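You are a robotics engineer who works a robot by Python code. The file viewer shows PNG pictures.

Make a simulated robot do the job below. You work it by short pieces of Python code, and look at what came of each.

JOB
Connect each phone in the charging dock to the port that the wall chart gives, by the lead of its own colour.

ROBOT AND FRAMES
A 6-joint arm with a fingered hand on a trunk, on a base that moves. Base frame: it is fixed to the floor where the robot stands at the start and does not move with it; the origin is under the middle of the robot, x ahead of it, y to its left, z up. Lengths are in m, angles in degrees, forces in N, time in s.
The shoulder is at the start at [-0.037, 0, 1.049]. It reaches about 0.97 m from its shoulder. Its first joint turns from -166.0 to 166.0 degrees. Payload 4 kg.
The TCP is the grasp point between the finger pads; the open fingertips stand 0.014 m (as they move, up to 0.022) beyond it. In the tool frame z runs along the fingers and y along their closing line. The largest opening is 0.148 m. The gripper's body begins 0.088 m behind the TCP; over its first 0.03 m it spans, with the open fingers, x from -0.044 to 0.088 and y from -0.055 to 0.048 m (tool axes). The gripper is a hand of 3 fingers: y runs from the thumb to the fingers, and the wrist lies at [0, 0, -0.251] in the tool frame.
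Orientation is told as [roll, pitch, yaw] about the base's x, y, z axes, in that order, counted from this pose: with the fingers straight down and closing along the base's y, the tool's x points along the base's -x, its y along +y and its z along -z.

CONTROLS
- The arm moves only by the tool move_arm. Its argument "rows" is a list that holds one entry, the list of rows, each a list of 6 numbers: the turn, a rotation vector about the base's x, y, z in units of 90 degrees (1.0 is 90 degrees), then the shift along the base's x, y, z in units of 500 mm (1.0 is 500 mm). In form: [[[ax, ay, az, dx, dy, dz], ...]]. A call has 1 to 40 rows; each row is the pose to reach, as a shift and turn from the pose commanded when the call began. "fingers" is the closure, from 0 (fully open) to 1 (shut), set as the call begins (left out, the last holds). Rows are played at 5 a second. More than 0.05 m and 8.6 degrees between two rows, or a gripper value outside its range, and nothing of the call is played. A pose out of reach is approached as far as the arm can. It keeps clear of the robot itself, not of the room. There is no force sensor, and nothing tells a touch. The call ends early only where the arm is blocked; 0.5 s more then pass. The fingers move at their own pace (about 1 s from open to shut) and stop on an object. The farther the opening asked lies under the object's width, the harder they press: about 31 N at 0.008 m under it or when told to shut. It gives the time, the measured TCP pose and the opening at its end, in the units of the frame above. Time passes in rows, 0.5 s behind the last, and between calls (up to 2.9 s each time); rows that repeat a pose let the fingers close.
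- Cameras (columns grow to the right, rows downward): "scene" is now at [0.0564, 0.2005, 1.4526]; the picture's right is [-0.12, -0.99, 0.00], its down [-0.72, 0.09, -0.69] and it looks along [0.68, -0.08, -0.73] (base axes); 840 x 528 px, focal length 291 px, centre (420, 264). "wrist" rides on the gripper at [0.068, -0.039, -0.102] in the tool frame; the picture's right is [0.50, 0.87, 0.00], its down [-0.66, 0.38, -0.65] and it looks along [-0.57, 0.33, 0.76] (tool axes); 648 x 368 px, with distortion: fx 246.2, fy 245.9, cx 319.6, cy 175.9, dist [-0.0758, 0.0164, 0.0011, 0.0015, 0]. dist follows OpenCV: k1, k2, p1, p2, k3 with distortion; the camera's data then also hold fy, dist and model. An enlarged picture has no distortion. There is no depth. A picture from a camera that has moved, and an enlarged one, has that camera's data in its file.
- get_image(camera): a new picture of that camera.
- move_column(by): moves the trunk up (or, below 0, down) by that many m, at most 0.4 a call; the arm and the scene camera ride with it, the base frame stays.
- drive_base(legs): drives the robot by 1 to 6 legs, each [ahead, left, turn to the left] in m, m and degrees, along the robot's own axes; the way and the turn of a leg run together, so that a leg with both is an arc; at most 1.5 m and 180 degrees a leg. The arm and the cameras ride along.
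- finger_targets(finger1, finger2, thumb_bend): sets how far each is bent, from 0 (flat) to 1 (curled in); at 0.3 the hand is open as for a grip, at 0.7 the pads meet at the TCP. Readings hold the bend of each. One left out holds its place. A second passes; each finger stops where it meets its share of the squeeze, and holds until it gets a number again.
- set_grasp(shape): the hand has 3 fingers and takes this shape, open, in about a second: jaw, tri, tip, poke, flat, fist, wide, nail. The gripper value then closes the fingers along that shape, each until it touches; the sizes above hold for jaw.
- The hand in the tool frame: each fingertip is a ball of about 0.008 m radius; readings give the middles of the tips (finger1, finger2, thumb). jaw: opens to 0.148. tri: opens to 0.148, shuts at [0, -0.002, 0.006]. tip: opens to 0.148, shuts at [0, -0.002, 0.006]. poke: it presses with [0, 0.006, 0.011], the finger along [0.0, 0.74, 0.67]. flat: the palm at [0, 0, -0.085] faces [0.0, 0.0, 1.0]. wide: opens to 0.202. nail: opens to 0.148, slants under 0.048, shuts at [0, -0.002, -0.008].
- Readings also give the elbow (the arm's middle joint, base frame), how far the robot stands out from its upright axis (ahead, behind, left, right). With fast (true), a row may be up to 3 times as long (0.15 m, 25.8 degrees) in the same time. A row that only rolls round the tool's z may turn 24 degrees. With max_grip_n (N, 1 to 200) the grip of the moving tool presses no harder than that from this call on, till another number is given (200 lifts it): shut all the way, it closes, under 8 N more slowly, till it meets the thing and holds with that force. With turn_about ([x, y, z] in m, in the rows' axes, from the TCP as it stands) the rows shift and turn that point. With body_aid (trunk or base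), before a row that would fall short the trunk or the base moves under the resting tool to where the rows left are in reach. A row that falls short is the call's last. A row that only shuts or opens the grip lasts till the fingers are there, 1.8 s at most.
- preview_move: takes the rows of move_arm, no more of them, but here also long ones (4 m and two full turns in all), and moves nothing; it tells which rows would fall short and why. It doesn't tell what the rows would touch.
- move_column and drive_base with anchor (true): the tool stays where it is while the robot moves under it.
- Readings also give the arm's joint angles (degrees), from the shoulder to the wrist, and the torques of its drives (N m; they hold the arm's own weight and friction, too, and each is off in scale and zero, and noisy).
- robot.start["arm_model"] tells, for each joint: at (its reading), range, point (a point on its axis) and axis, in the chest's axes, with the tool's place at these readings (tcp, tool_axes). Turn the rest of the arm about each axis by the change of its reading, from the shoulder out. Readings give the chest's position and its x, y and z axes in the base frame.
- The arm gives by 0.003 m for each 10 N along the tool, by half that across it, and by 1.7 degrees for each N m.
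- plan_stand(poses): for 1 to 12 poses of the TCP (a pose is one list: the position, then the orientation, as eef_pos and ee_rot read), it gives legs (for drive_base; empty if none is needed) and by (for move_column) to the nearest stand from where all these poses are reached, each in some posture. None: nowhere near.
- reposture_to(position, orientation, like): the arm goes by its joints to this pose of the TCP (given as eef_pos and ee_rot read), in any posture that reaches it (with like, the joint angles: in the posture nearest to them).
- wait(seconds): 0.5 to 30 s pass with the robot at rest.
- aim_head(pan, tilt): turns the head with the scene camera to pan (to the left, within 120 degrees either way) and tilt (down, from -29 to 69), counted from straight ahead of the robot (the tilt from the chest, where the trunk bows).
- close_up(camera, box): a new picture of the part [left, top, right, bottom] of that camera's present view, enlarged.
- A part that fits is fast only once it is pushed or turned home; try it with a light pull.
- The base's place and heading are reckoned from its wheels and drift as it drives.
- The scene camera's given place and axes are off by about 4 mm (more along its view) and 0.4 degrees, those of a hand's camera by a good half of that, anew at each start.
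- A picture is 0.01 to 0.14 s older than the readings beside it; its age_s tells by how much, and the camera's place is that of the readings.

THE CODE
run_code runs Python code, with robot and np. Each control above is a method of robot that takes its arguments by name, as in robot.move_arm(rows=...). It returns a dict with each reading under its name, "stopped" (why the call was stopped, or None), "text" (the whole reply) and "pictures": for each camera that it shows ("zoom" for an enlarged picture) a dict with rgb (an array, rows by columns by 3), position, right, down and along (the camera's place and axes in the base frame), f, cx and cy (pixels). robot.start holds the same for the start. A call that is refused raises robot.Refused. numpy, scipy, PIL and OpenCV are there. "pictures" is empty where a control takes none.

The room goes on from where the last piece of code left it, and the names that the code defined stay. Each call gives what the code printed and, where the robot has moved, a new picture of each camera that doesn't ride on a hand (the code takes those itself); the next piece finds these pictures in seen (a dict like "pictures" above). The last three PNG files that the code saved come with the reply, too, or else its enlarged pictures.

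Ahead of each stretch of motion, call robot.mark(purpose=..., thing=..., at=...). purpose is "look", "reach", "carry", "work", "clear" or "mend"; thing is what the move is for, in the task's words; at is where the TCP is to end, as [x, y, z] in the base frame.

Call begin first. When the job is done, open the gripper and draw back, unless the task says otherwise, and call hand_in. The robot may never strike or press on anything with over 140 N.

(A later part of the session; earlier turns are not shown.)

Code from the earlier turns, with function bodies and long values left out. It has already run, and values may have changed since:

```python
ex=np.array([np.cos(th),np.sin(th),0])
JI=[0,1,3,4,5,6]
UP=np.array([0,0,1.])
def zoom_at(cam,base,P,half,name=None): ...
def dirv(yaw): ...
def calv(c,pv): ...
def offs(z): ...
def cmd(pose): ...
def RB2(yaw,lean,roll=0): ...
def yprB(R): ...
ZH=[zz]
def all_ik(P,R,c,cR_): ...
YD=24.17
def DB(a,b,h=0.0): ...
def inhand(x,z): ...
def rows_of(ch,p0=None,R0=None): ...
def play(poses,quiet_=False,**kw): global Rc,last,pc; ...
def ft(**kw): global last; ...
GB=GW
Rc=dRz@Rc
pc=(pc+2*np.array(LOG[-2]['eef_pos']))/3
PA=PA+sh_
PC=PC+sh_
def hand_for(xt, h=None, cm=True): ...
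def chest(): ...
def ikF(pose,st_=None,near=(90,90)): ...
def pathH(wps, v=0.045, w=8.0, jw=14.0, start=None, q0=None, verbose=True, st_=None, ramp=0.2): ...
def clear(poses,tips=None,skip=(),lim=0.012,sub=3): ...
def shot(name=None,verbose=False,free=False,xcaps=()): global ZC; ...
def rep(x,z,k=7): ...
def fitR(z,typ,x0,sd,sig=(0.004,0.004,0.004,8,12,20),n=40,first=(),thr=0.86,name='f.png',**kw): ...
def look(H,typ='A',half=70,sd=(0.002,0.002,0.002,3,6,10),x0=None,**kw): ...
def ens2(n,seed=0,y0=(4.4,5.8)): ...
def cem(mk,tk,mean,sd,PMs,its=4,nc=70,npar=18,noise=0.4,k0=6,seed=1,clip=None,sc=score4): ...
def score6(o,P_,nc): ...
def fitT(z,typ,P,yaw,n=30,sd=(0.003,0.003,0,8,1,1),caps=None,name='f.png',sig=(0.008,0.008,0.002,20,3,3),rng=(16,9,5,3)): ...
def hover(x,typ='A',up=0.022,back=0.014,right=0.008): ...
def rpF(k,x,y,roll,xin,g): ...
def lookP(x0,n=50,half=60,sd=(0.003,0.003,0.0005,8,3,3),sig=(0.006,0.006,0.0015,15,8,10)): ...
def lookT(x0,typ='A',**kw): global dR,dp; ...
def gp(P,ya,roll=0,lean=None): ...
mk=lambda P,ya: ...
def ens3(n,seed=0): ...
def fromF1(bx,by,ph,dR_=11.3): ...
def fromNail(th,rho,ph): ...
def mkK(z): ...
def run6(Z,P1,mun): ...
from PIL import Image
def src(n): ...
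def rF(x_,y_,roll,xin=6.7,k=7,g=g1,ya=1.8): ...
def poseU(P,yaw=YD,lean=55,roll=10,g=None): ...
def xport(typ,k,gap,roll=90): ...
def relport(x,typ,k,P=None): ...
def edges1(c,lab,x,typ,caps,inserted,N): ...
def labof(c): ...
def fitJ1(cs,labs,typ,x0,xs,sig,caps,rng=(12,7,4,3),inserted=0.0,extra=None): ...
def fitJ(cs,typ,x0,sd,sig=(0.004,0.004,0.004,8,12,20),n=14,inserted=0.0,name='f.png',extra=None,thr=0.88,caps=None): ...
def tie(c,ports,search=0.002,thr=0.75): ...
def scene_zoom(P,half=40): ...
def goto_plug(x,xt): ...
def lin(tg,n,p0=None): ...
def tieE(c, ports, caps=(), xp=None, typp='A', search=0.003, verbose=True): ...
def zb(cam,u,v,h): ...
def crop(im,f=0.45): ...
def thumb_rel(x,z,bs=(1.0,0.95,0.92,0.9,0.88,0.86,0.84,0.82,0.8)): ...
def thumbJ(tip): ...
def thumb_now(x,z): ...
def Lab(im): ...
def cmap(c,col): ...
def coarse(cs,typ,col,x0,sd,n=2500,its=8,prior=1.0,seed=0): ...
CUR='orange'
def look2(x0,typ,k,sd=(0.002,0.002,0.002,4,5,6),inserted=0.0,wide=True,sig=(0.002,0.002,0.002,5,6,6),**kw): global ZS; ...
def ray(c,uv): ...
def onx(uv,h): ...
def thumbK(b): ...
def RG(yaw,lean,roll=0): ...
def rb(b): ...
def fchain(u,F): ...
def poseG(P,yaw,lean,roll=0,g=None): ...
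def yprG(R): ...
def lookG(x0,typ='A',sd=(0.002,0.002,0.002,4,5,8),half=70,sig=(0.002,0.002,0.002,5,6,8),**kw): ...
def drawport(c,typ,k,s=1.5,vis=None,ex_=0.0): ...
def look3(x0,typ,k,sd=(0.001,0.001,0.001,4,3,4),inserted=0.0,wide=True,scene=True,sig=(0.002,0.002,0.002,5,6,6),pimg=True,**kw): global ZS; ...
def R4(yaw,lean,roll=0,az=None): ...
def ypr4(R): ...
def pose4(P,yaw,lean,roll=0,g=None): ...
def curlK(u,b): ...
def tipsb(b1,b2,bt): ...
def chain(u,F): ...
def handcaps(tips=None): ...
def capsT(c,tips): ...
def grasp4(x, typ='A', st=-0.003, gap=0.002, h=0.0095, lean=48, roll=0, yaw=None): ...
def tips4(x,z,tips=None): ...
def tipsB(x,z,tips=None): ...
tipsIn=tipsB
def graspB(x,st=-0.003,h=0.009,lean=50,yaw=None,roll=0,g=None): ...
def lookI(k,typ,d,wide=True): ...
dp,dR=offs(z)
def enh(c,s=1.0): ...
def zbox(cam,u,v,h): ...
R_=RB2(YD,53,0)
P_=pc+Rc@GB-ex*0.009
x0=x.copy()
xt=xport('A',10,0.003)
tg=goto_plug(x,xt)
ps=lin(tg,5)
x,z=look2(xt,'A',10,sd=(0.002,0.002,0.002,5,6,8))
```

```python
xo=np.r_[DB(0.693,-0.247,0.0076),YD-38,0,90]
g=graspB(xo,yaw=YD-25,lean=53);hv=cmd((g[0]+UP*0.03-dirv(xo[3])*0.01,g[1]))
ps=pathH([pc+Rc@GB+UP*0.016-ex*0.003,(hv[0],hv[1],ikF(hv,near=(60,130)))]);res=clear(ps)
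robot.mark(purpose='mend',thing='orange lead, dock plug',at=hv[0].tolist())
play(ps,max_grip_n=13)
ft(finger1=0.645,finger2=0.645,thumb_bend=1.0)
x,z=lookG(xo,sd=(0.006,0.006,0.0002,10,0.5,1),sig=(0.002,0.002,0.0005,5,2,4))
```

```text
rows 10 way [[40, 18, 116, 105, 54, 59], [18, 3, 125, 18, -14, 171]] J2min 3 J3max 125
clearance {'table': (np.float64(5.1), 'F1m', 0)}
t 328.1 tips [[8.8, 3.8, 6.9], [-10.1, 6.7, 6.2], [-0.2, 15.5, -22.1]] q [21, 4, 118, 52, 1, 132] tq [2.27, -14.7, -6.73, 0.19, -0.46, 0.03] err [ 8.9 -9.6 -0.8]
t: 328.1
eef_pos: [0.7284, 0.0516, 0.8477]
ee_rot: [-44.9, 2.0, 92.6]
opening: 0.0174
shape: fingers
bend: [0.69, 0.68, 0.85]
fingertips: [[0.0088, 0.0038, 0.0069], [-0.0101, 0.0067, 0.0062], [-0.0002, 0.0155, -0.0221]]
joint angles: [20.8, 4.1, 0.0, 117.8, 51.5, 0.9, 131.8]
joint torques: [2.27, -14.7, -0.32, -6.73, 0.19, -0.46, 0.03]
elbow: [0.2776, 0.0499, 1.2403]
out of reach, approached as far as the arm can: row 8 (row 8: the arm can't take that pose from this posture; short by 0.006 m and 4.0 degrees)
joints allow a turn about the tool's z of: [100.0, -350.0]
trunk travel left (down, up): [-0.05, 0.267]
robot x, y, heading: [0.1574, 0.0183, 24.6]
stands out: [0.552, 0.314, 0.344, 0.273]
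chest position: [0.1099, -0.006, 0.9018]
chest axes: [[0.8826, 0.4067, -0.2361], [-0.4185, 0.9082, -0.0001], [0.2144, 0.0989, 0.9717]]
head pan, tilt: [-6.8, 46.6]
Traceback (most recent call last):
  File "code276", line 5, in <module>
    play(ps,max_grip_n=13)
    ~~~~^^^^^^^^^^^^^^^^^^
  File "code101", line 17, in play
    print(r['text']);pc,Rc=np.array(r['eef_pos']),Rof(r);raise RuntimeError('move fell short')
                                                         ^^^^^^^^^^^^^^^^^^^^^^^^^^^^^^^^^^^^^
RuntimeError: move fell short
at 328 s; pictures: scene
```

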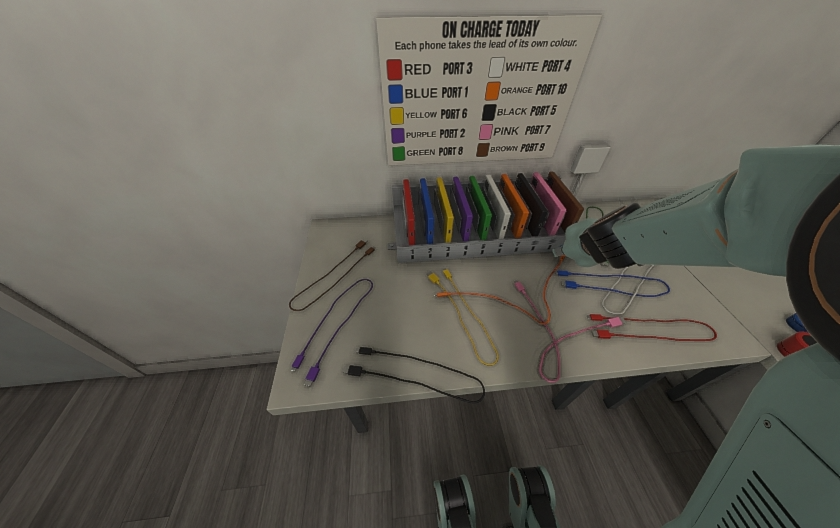

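```python
ft(finger1=0.645,finger2=0.645,thumb_bend=1.0)
x,z=lookG(xo,sd=(0.006,0.006,0.0002,10,0.5,1),sig=(0.002,0.002,0.0005,5,2,4));print(offs(z)[0])
```

```text
t 329.3 bend [0.64, 0.64, 1.0] tips [[16.3, 10.1, 5.9], [-15.5, 8.9, 6.1], [-0.1, 27.5, -39.0]] 
fitJ A [ 696.07 -246.8     7.45] [-36.4  -0.2  90.1] inl ['121/131'] sd [0.12 0.15 0.28] [0.2 0.4 0.6]
  plug frame: L [-11.5  28.1  -5.5] R [-4.3 28.6 25.5] heights L,R [35.6 36. ] hand [ 2.6 44.8 -1.9]
  tips (along,left,up) F1,F2,T [[-4.3, -25.5, 28.5], [-11.5, 5.5, 28.1], [-51.3, -20.3, 47.4]] heights [36.  35.6 55.1] handB [-21.6  44.8  -1.9]
[-0.0004 -0.0009  0.0018]
at 329 s; pictures: scene, w.png, f.png
```

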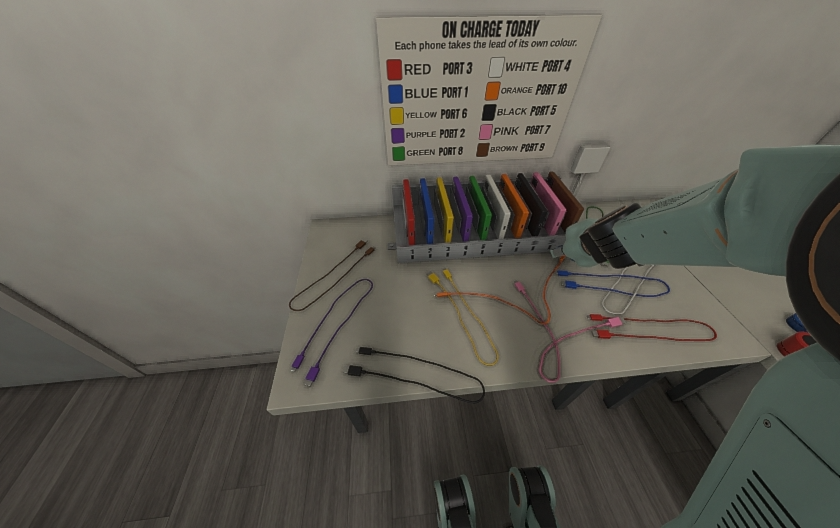

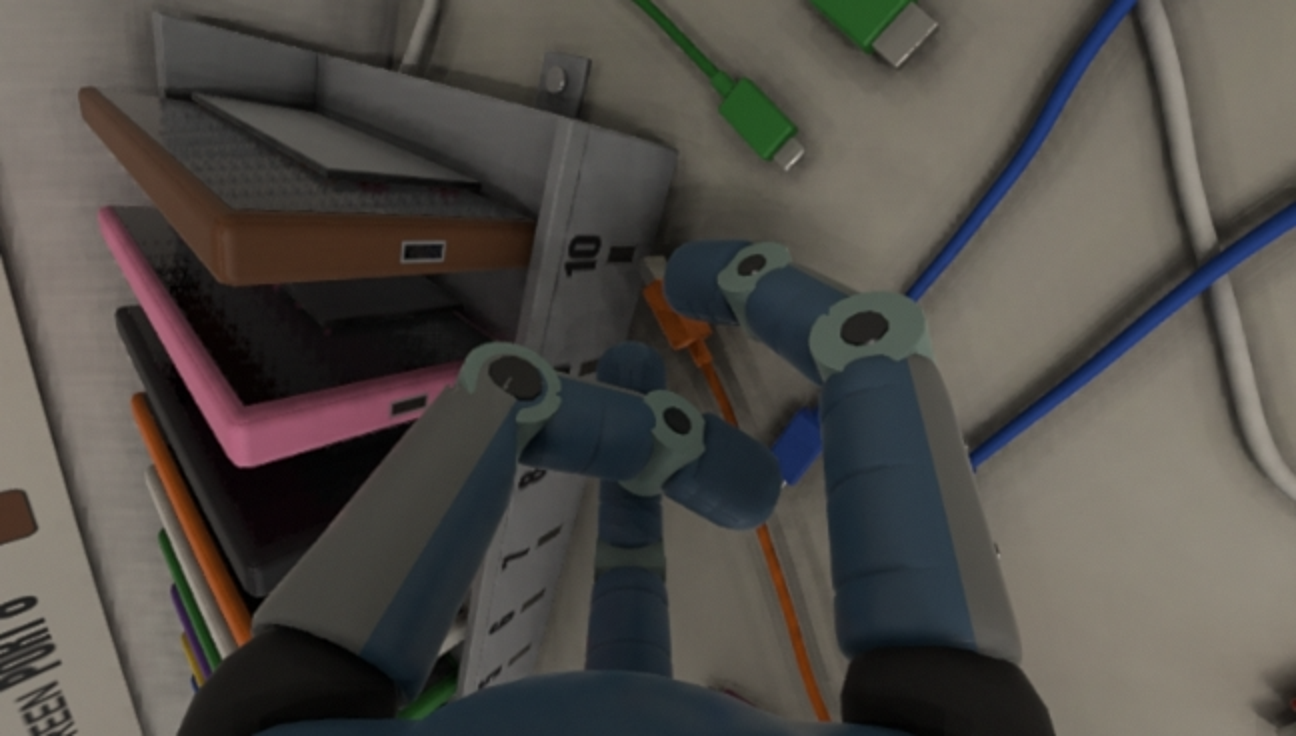

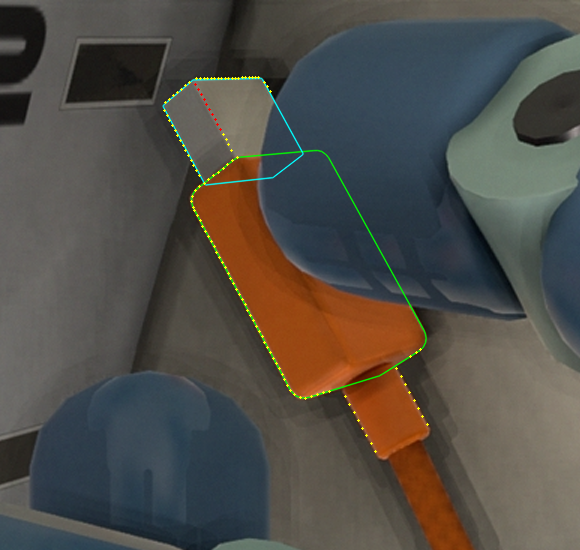

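```python
dp,dR=offs(z);xo=x.copy();xo[5]=90
g=cmd(graspB(xo,yaw=YD-33,h=0.0086,st=-0.0003,lean=52));via=(g[0]+UP*0.013-dirv(xo[3])*0.003,g[1])
print([np.round(q) for q in all_ik(g[0],g[1],*chest())])
ps=pathH([via[0]+via[1]@GB,(g[0],g[1],ikF(g,near=(50,150)))],v=0.015,q0=np.array(last['joint angles'])[JI]);clear(ps);pv_=robot.preview_move(rows=[rows_of(ps)])['text'];print(pv_[:300])
if 'every row' in pv_:
    robot.mark(purpose='reach',thing='orange lead, dock plug',at=g[0].tolist())
    play(ps)
    x,z=lookG(xo,sd=(0.001,0.001,0.0002,3,0.5,1),sig=(0.002,0.002,0.0005,5,2,4))
```

```text
[array([  14.,    9.,  122., -134.,   19.,  -30.]), array([ 14.,   9., 122.,  46., -19., 150.])]
rows 3 way [[21, 4, 118, 52, 1, 132], [14, 9, 122, 46, -19, 150]] J2min 4 J3max 121
clearance {'dock': (np.float64(6.8), 'F2tip', 2), 'table': (np.float64(-0.3), 'F1d', 2)}
every row is in reach
fingertips at the last pose, as now bent (base frame): [[0.732, 0.044, 0.807], [0.737, 0.076, 0.807], [0.688, 0.067, 0.82]]
t 330.5 tips [[16.2, 8.4, 6.3], [-15.5, 8.9, 6.1], [-0.1, 28.0, -38.5]] q [14, 9, 122, 45, -18, 151] tq [1.14, -14.36, -5.07, 0.02, -0.25, 0.08] err [0.2 1.1 0.3]
fitJ A [ 695.92 -246.69    7.39] [-36.5  -0.2  89.7] inl ['167/178'] sd [0.12 0.1  0.17] [0.2 0.3 0.3]
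  plug frame: L [ -2.8   0.3 -15.3] R [-0.3  0.3 16.3] heights L,R [7.6 7.8] hand [-8.6 52.1  0.1]
  tips (along,left,up) F1,F2,T [[-0.3, -16.3, 0.4], [-2.8, 15.3, 0.2], [-48.7, -3.1, 12.3]] heights [ 7.8  7.6 19.9] handB [-32.8  52.1   0.1]
at 330 s; pictures: scene, w.png, f.png
```

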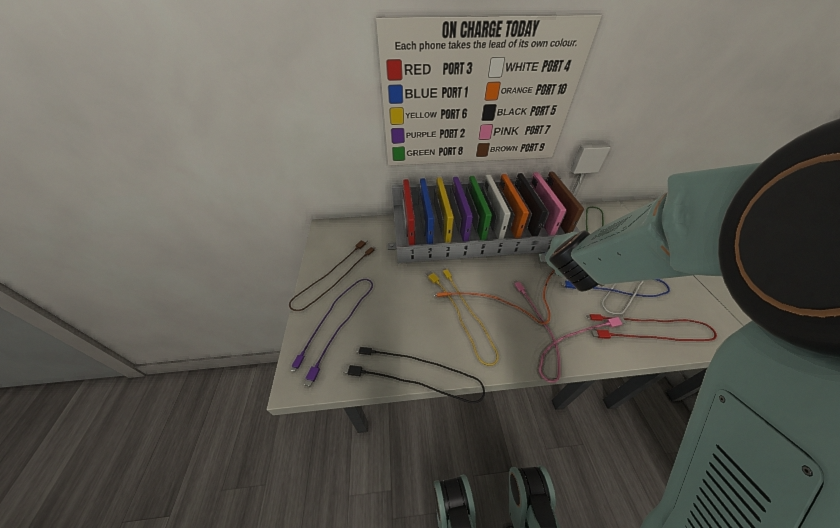

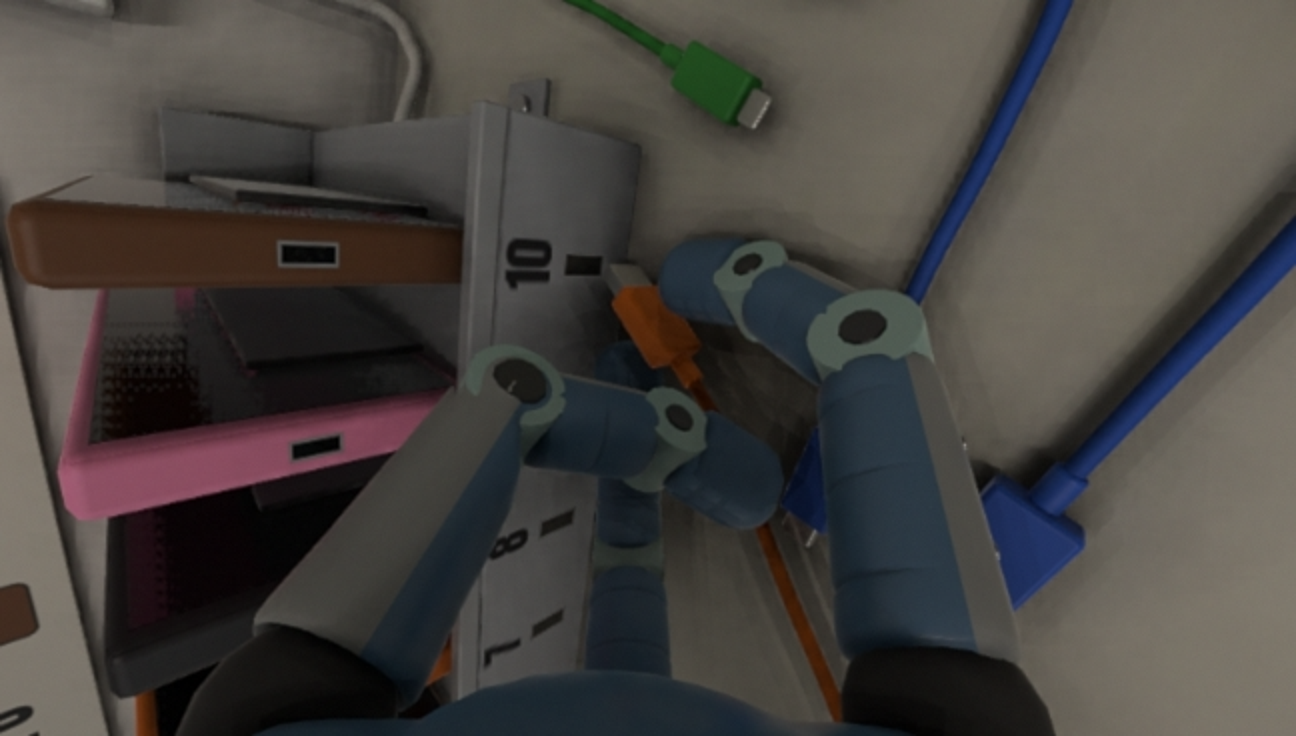

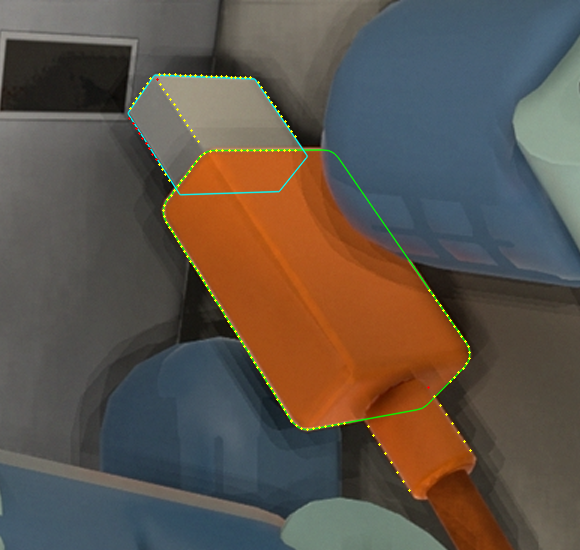

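```python
robot.mark(purpose='reach',thing='orange lead, dock plug',at=(pc-UP*0.002).tolist())
ft(finger1=0.668,finger2=0.668)
play(lin((pc-UP*0.0022,Rc),1))
ft(finger1=0.695,finger2=0.695)
x0=x.copy();x0[3]=YD-34;x0[:3]+=dirv(x0[3])*0.002
x,z=lookG(x0,sd=(0.0015,0.0015,0.0007,4,2,4),sig=(0.002,0.002,0.001,5,4,6))
HI=inhand(x,z);xt=xport('A',10,0.004);tg=hand_for(xt)
xm=x.copy();xm[:3]+=UP*0.007-ex*0.006;xm[3]+=5;m=hand_for(xm)
ps=pathH([(m[0],m[1],ikF(m,near=(55,143))),(tg[0],tg[1],ikF(tg,near=(100,60)))],v=0.02,w=7,q0=np.array(last['joint angles'])[JI]);clear(ps);pv_=robot.preview_move(rows=[rows_of(ps)])['text'];print(pv_[:200])
if 'every row' in pv_:
    robot.mark(purpose='carry',thing='orange lead, dock plug to port 10',at=tg[0].tolist())
    play(ps)
    x,z=look2(xt,'A',10,sd=(0.0015,0.0015,0.0015,4,5,5));tipsIn(x,z);thumb_rel(x,z,(0.84,0.82,0.8,0.78))
```

```text
t 331.4 bend [0.67, 0.67, 1.0] tips [[10.4, 6.7, 6.5], [-11.3, 7.6, 5.6], [-0.1, 28.0, -38.5]] 
t 332.1 tips [[12.8, 6.4, 5.7], [-12.3, 6.1, 4.6], [-0.4, 28.1, -39.9]] q [14, 9, 122, 45, -19, 152] tq [1.55, -14.16, -5.4, -0.11, -0.3, 0.11] err [ 0.5  0.3 -0.1]
t 333.4 bend [0.68, 0.68, 1.0] tips [[9.6, 5.1, 7.3], [-11.1, 4.9, 7.1], [0.3, 27.7, -40.8]] 
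fitJ A [ 697.58 -247.59    7.48] [-34.   -0.3  89.9] inl ['119/130'] sd [0.17 0.14 0.22] [0.2 0.3 0.4]
  plug frame: L [ -1.5   1.  -10.6] R [-1.   0.7 10.1] heights L,R [8.5 8.2] hand [-8.7 52.  -0. ]
  tips (along,left,up) F1,F2,T [[-1.0, -10.1, 0.7], [-1.5, 10.6, 1.0], [-53.0, -1.8, 12.3]] heights [ 8.2  8.5 20. ] handB [-32.9  52.   -0. ]
rows 18 way [[14, 9, 122, 45, -19, 152], [17, 7, 124, 26, -16, 165], [33, 11, 119, 109, 33, 52]] J2min 6 J3max 123
clearance {'table': (np.float64(0.5), 'F1d', 0), 'dock': (np.float64(6.7), 'F2tip', 0)}
every row is in reach
fingertips at the last pose, as now bent (base frame): [[0.742, 0.037, 0.818], [0.733, 0.055, 0.818], [0.691, 0.024, 0.829]]
t 337.4 tips [[8.9, 7.0, 6.9], [-11.1, 4.9, 7.1], [0.0, 26.1, -42.7]] q [33, 11, 119, 109, 32, 52] tq [3.06, -16.59, -5.96, 0.45, 0.49, 0.16] err [2.1 0.  0.3]
   tieE n 49 (16 horiz) score 0.37 shift [0.  0.2]
fitJ A [ 693.88 -259.01   15.44] [-3.5  0.2 92.9] inl ['109/129', '78/88'] sd [0.03 0.04 0.04] [0.1 0.2 0.4]
  plug frame: L [-2.1  1.6 -9.9] R [-2.   1.1 10.2] heights L,R [17.5 16. ] hand [25.1 52.3 -0. ]
  tip rel port: ahead -3.35 left -1.14 up -0.98 | yaw -3.5 pitch 0.2 roll 92.9
  tips (along,left,up) F1,F2,T [[-2.0, -10.2, 0.6], [-2.1, 9.8, 2.1], [-53.3, -5.3, 16.0]] heights [16.  17.5 31.2] handB [ 1.  52.3 -0. ]
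0.84 tip [-28.4  -3.4  10.2] joint [-17.3  -2.5  29.4]
0.82 tip [-24.4  -3.1  10.3] joint [-13.8  -2.2  29.7]
0.8 tip [-20.6  -2.8  10.5] joint [-10.   -1.9  30.2]
0.78 tip [-16.1  -2.4  11.2] joint [-6.9 -1.7 31.3]
at 337 s; pictures: scene, w.png, f.png
```

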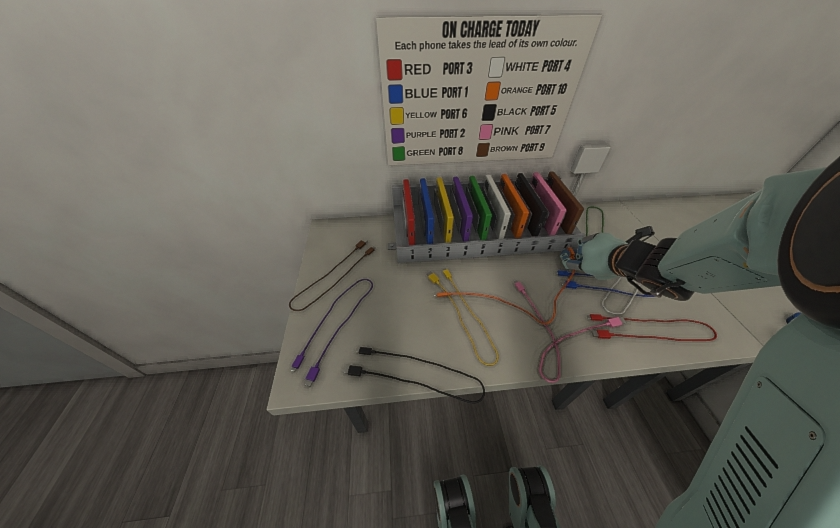

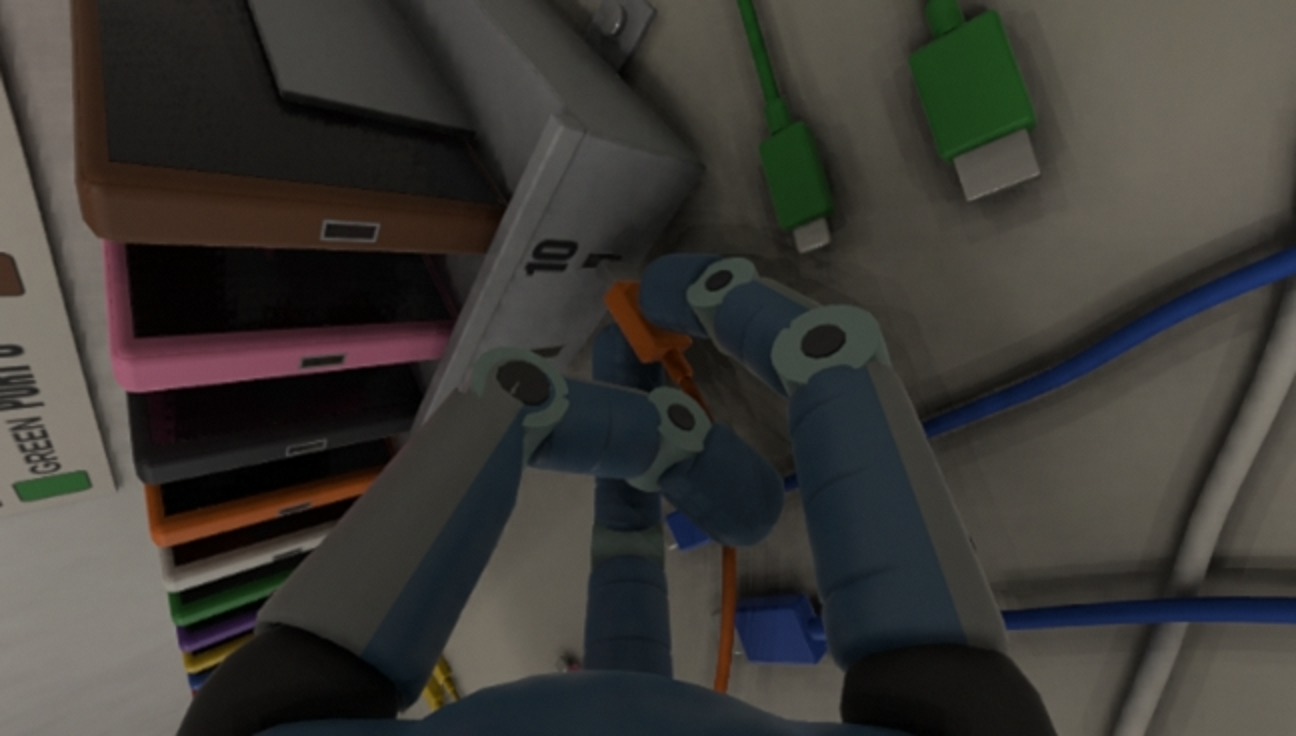

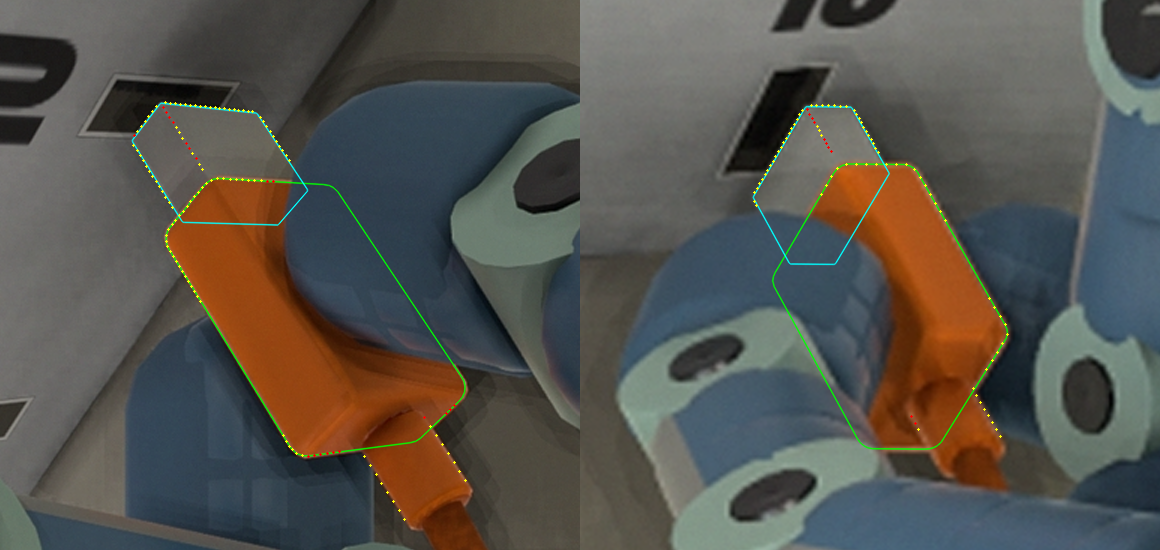

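```python
xt=xport('A',10,0.002);tg=goto_plug(x,xt);ps=lin(tg,3);clear(ps)
robot.mark(purpose='carry',thing='orange lead, dock plug to port 10',at=tg[0].tolist())
ft(thumb_bend=0.805)
play(ps)
x,z=look2(xt,'A',10,sd=(0.001,0.001,0.001,3,4,3));tipsIn(x,z)
```

```text
clearance {'table': (np.float64(9.6), 'F1d', 0)}
t 338.6 bend [0.66, 0.68, 0.86] tips [[13.0, 8.1, 6.4], [-8.6, 4.4, 6.0], [-0.4, 12.6, -12.0]] 
t 339.9 tips [[13.0, 8.1, 6.4], [-9.2, 4.0, 6.5], [-0.1, 5.2, -9.7]] q [34, 11, 118, 105, 33, 51] tq [2.03, -15.85, -6.7, 0.71, 0.36, 0.05] err [ 0.5  0.3 -0.1]
   tieE n 22 (8 horiz) score 0.10 shift [-3.4   0.84]
fitJ A [ 694.92 -259.48   17.93] [-1.9  7.3 95.7] inl ['80/114', '52/70'] sd [0.05 0.09 0.08] [0.3 0.3 0.4]
  plug frame: L [ -3.    0.1 -11.7] R [-3.3  0.2 10.8] heights L,R [18.8 16.7] hand [28.8 51.8 -2.8]
  tip rel port: ahead -2.44 left -1.05 up 4.01 | yaw -1.9 pitch 7.3 roll 95.7
  tips (along,left,up) F1,F2,T [[-3.3, -10.8, -0.8], [-3.0, 11.7, 1.2], [-14.1, 1.5, 12.2]] heights [16.7 18.8 28.3] handB [ 4.7 51.8 -2.8]
at 340 s; pictures: scene, w.png, f.png
```

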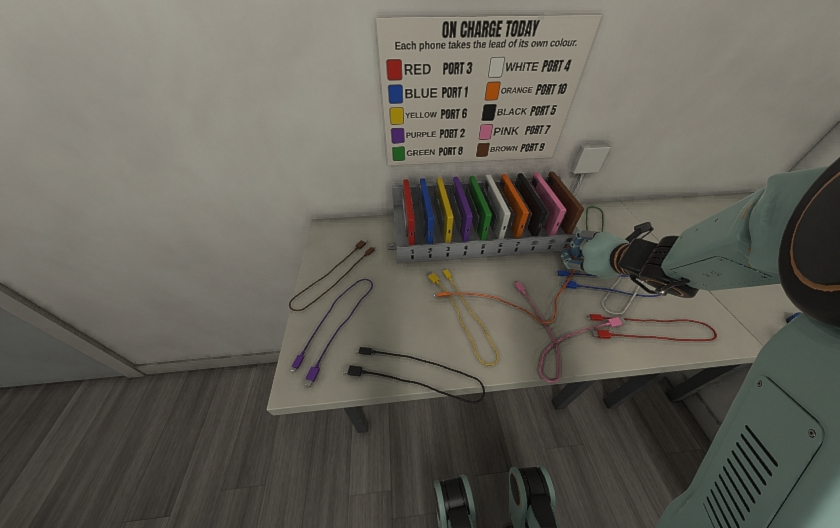

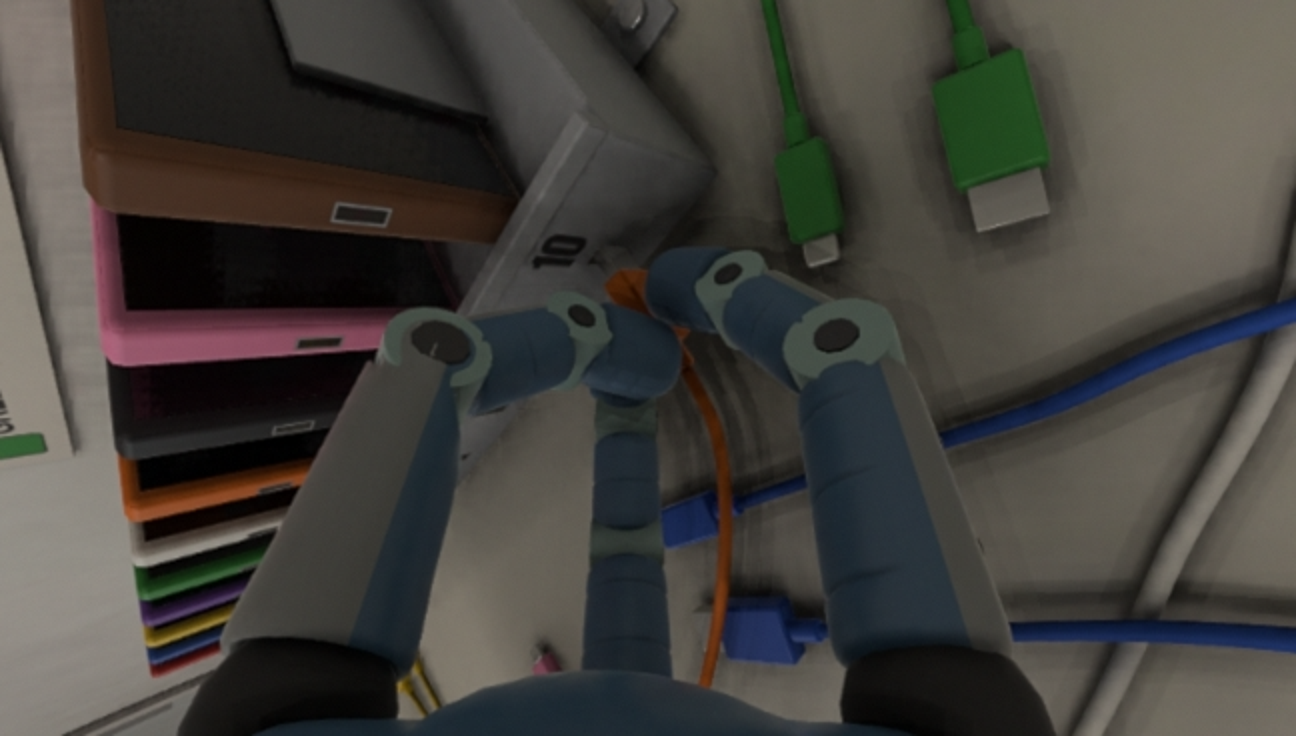

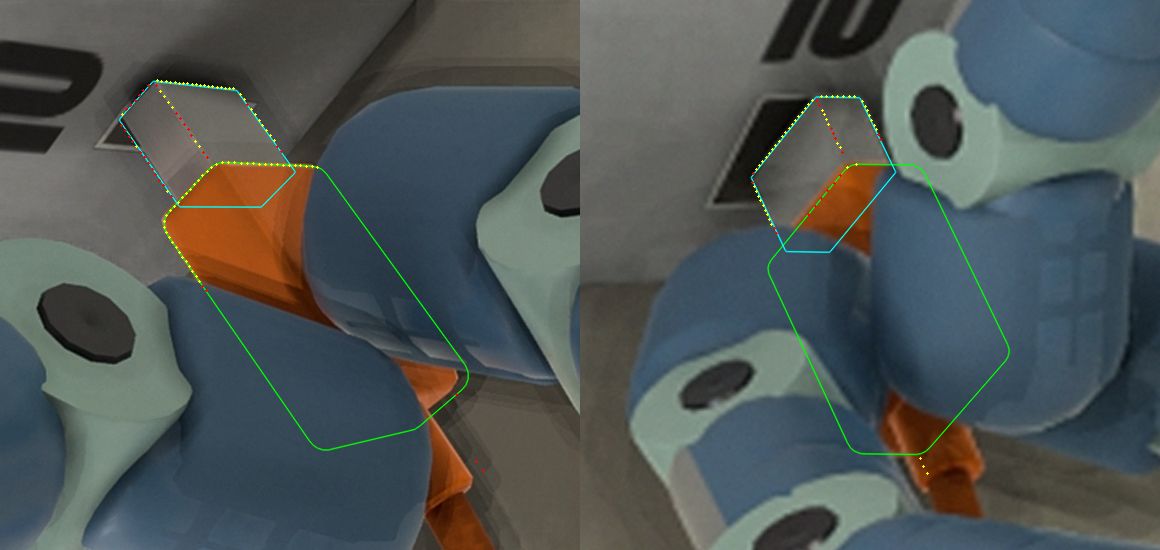

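```python
def look2(x0,typ,k,sd=(0.002,0.002,0.002,4,5,6),inserted=0.0,wide=True,sig=(0.002,0.002,0.002,5,6,6),n=14,**kw):
    global ZS
    W,pv=shot(verbose=False);Wc=calv(W,pv);P=(PA if typ=='A' else PC)[k-1]
    z=calv(zoom_at('wrist',Wc,x0[:3]+ex*0.005,70),pv);ZH.append(z);Image.fromarray(W['rgb']).resize((1296,736),Image.BICUBIC).save('w.png')
    caps=capsT(z,last['fingertips']);zs=scene_zoom(P-ex*0.015);nb=1 if typ=='A' else 0.02
    ports=[(typ,k,1),(typ,k-1,nb),(typ,k+1,nb)]
    def tie_(c,**q):
        d=tieE(c,ports,caps,x0,typ,search=0.0008,**q);return d if np.linalg.norm(np.array(d['position'])-c['position'])<0.0009 else c
    zs=tie_(zs,verbose=False);zw=tie_(z);ZS=zs
    if wide: x0=coarse([zw,zs],typ,CUR,x0,sd)
    x=fitJ([zw,zs],typ,x0,(0.0007,0.0007,0.0007,2,2.5,3),sig=sig,inserted=inserted,n=n,**kw);relport(x,typ,k);return x,zw
x0=xt.copy();x0[4]=7;x0[3]-=4;x0[2]+=0.001
x,z=look2(x0,'A',10,sd=(0.001,0.001,0.001,3,4,3),n=30,thr=0.95);tipsIn(x,z)
```

```text
tieE n 19 (7 horiz) score 0.08 shift [0.78 0.14]
fitJ A [ 697.42 -261.09   15.21] [-3.7  7.7 95.2] inl ['92/111', '64/76'] sd [0.04 0.07 0.07] [0.3 0.3 0.4]
  plug frame: L [-5.2  4.2 -9.2] R [-4.8  4.1 13.3] heights L,R [19.5 17.4] hand [28.8 51.8 -2.8]
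  tip rel port: ahead 0.01 left -3.28 up 1.44 | yaw -3.7 pitch 7.7 roll 95.2
  tips (along,left,up) F1,F2,T [[-4.8, -13.7, 2.9], [-5.2, 8.8, 5.0], [-15.8, -1.7, 16.1]] heights [17.4 19.5 29. ] handB [ 4.7 51.8 -2.8]
at 340 s; pictures: w.png, f.png
```

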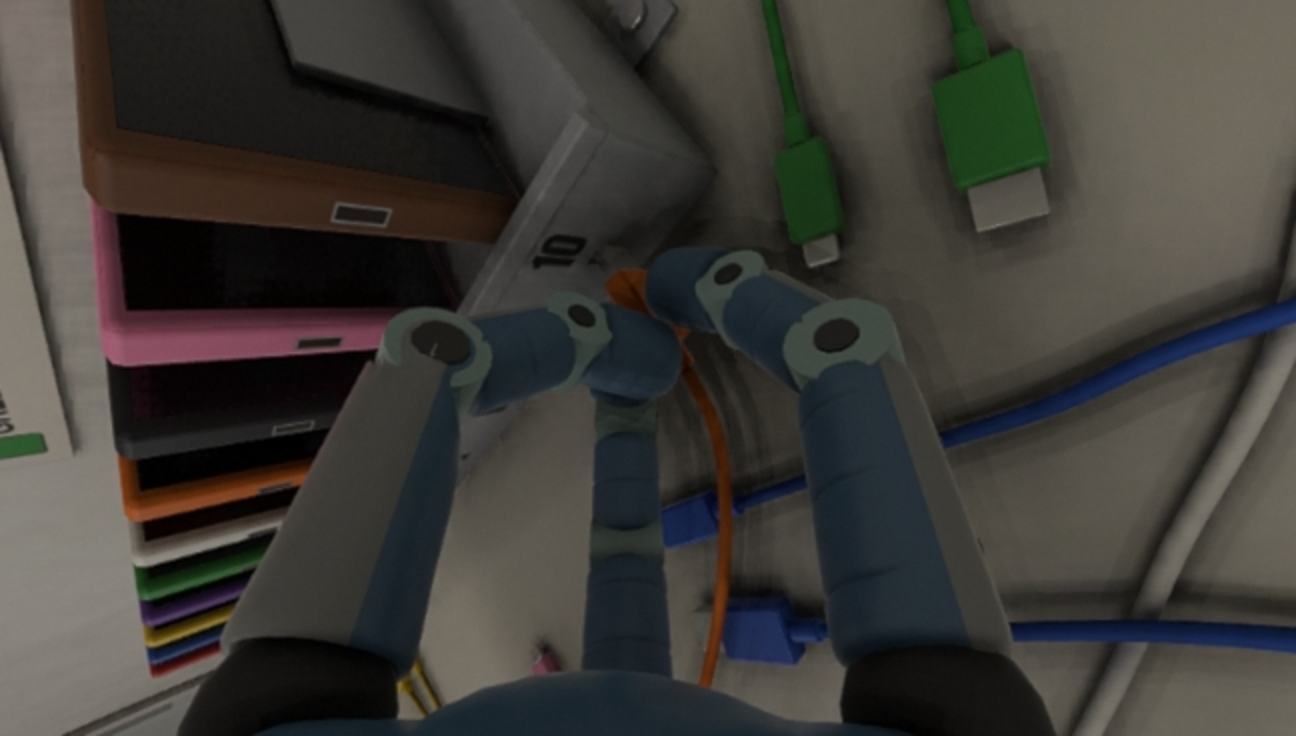

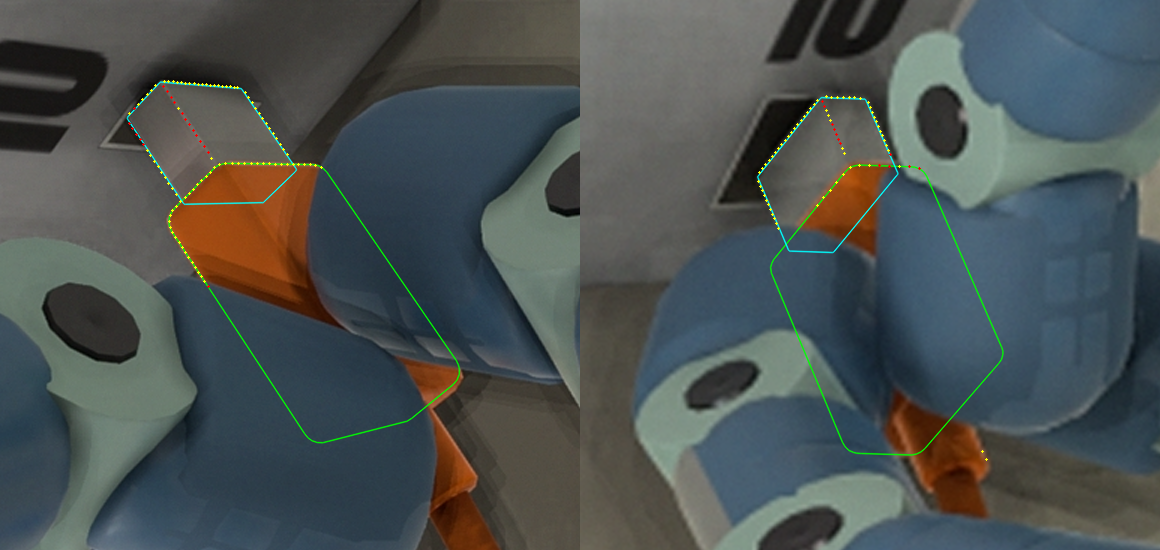

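```python
robot.mark(purpose='mend',thing='orange lead, dock plug',at=(pc-ex*0.012-UP*0.01).tolist())
ft(thumb_bend=1.0)
gN=(np.array(last['fingertips'][0])+np.array(last['fingertips'][1]))/2;print(gN)
P_=DB(0.680,-0.2575,0.0068);R_=RB2(YD+3,58,0);tg=cmd((P_-R_@np.array([0.001,0.0062,0.006]),R_));m=(tg[0]+UP*0.008,tg[1])
ps=lin(m,3)+lin(tg,3,m);clear(ps)
play(ps)
x0=np.r_[DB(0.685,-0.258,0.0076),YD-4,0,90]
x,z=look2(x0,'A',10,sd=(0.002,0.002,0.001,5,4,5));tipsIn(x,z)
```

```text
t 340.8 bend [0.67, 0.68, 0.84] tips [[12.8, 5.6, 6.6], [-9.1, 7.1, 6.0], [-0.2, 15.6, -18.4]] 
[0.0019 0.0063 0.0063]
clearance {'table': (np.float64(-1.9), 'F2m', 5)}
t 342.5 tips [[11.1, 5.0, 5.6], [-9.3, 3.4, 6.6], [-0.2, 15.6, -18.4]] q [35, 12, 124, 120, 42, 38] tq [2.7, -13.32, -4.03, 0.14, 0.01, 0.11] err [-0.5  0.4  1.3]
   tieE n 57 (21 horiz) score 0.43 shift [0.05 0.  ]
fitJ A [ 684.34 -257.29    8.1 ] [-3.4  8.8 89.6] inl ['99/107', '81/85'] sd [0.04 0.07 0.07] [0.3 0.3 0.4]
  plug frame: L [-3.4  3.1 -9.7] R [-3.   2.  10.8] heights L,R [10.5  9.7] hand [27.2 58.2  0.1]
  tip rel port: ahead -13.12 left 0.63 up -5.30 | yaw -3.4 pitch 8.8 roll 89.6
  tips (along,left,up) F1,F2,T [[-3.0, -10.8, 2.1], [-3.4, 9.7, 3.0], [-29.2, -2.5, 9.8]] heights [ 9.7 10.5 13.4] handB [ 3.  58.2  0.1]
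at 343 s; pictures: scene, w.png, f.png
```

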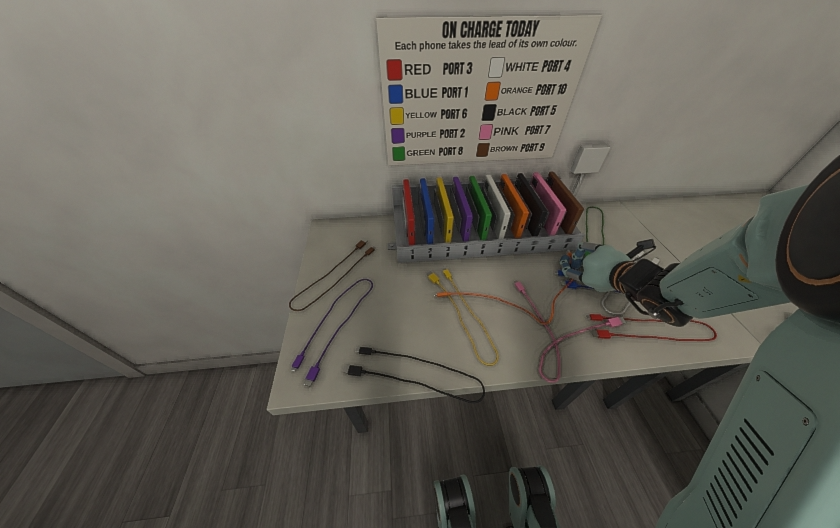

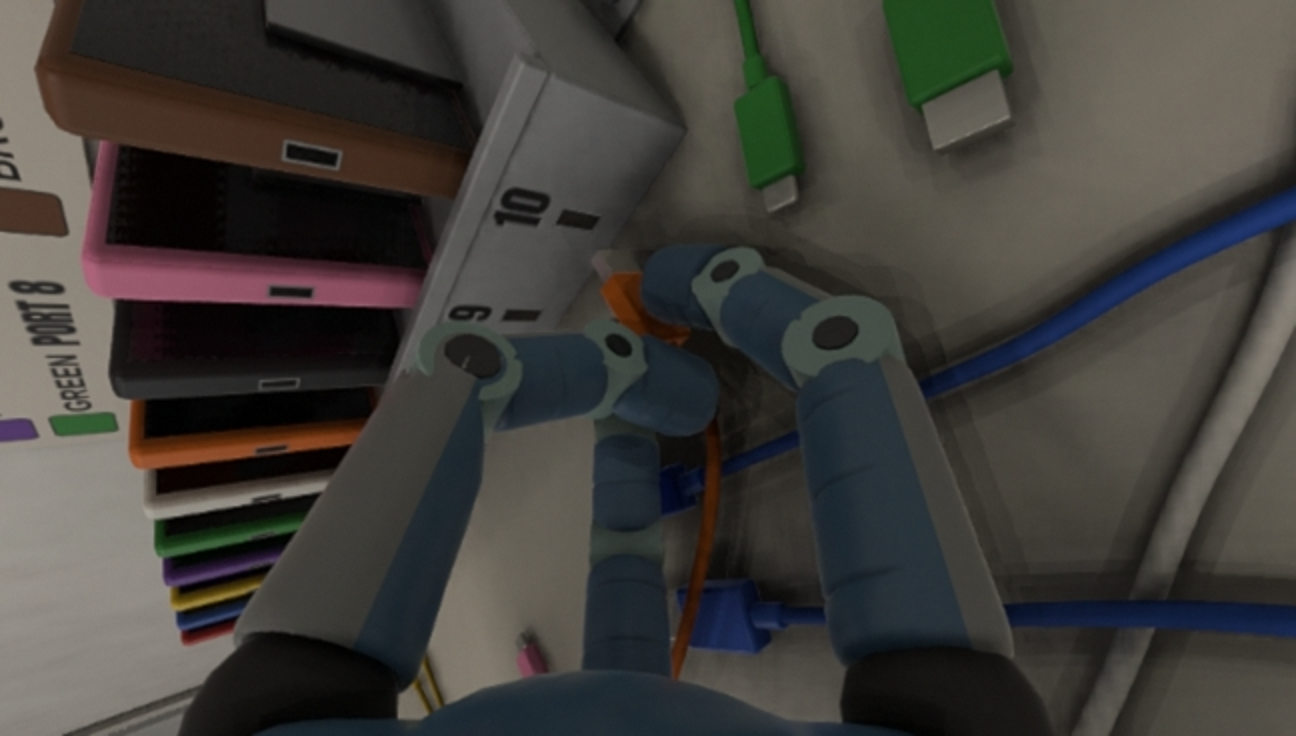

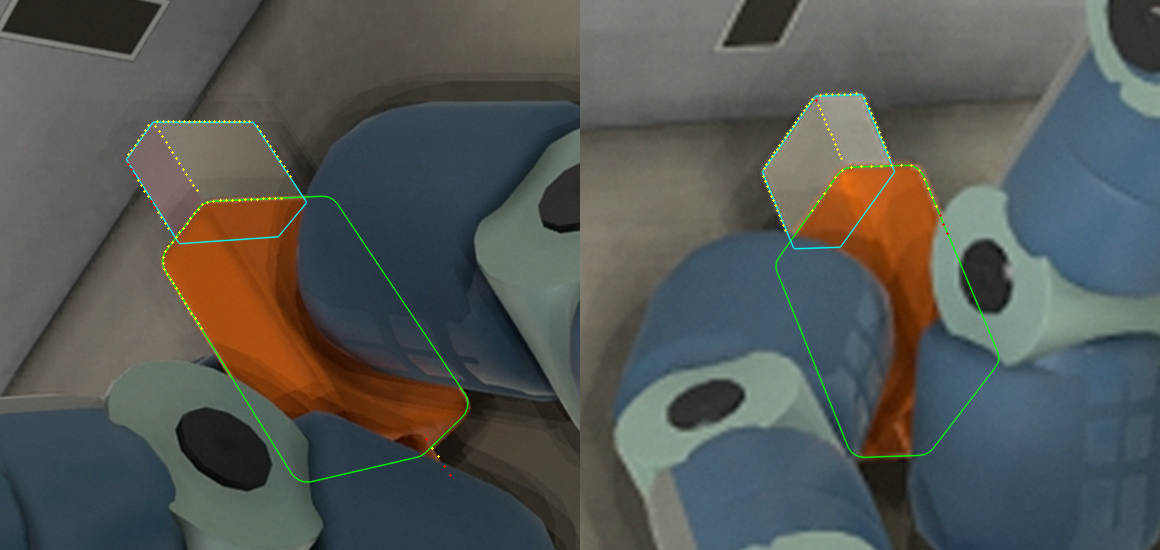

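```python
robot.mark(purpose='mend',thing='orange lead, dock plug',at=pc.tolist())
ft(thumb_bend=1.0)
play(lin((pc-UP*0.0012+ex*0.004,Rc),2))
x0=x.copy();x0[4]=3;x0[:3]+=ex*0.003
x,z=look2(x0,'A',10,sd=(0.002,0.002,0.001,4,4,4));tipsIn(x,z)
```

```text
t 343.5 bend [0.67, 0.69, 1.0] tips [[13.0, 4.8, 6.0], [-6.7, 4.1, 5.4], [-0.3, 26.3, -31.5]] 
t 344.3 tips [[13.7, 4.4, 5.6], [-8.2, 3.8, 5.2], [-0.6, 27.3, -32.8]] q [35, 13, 123, 119, 41, 39] tq [2.02, -11.84, -3.61, -0.11, -0.22, -0.17] err [-0.2  0.8  2. ]
   tieE n 64 (23 horiz) score 0.43 shift [0.03 0.03]
fitJ A [ 687.23 -258.43    6.69] [-1.3  0.9 90.1] inl ['101/110', '84/87'] sd [0.03 0.04 0.04] [0.1 0.2 0.4]
  plug frame: L [-3.6  3.2 -9.8] R [-1.9  2.4 12. ] heights L,R [9.8 9. ] hand [27.3 57.9  0.3]
  tip rel port: ahead -9.96 left 0.22 up -9.47 | yaw -1.3 pitch 0.9 roll 90.1
  tips (along,left,up) F1,F2,T [[-1.9, -12.0, 2.3], [-3.6, 9.8, 3.2], [-47.5, -1.1, 4.2]] heights [ 9.   9.8 10.1] handB [ 3.1 57.9  0.3]
at 345 s; pictures: scene, w.png, f.png
```

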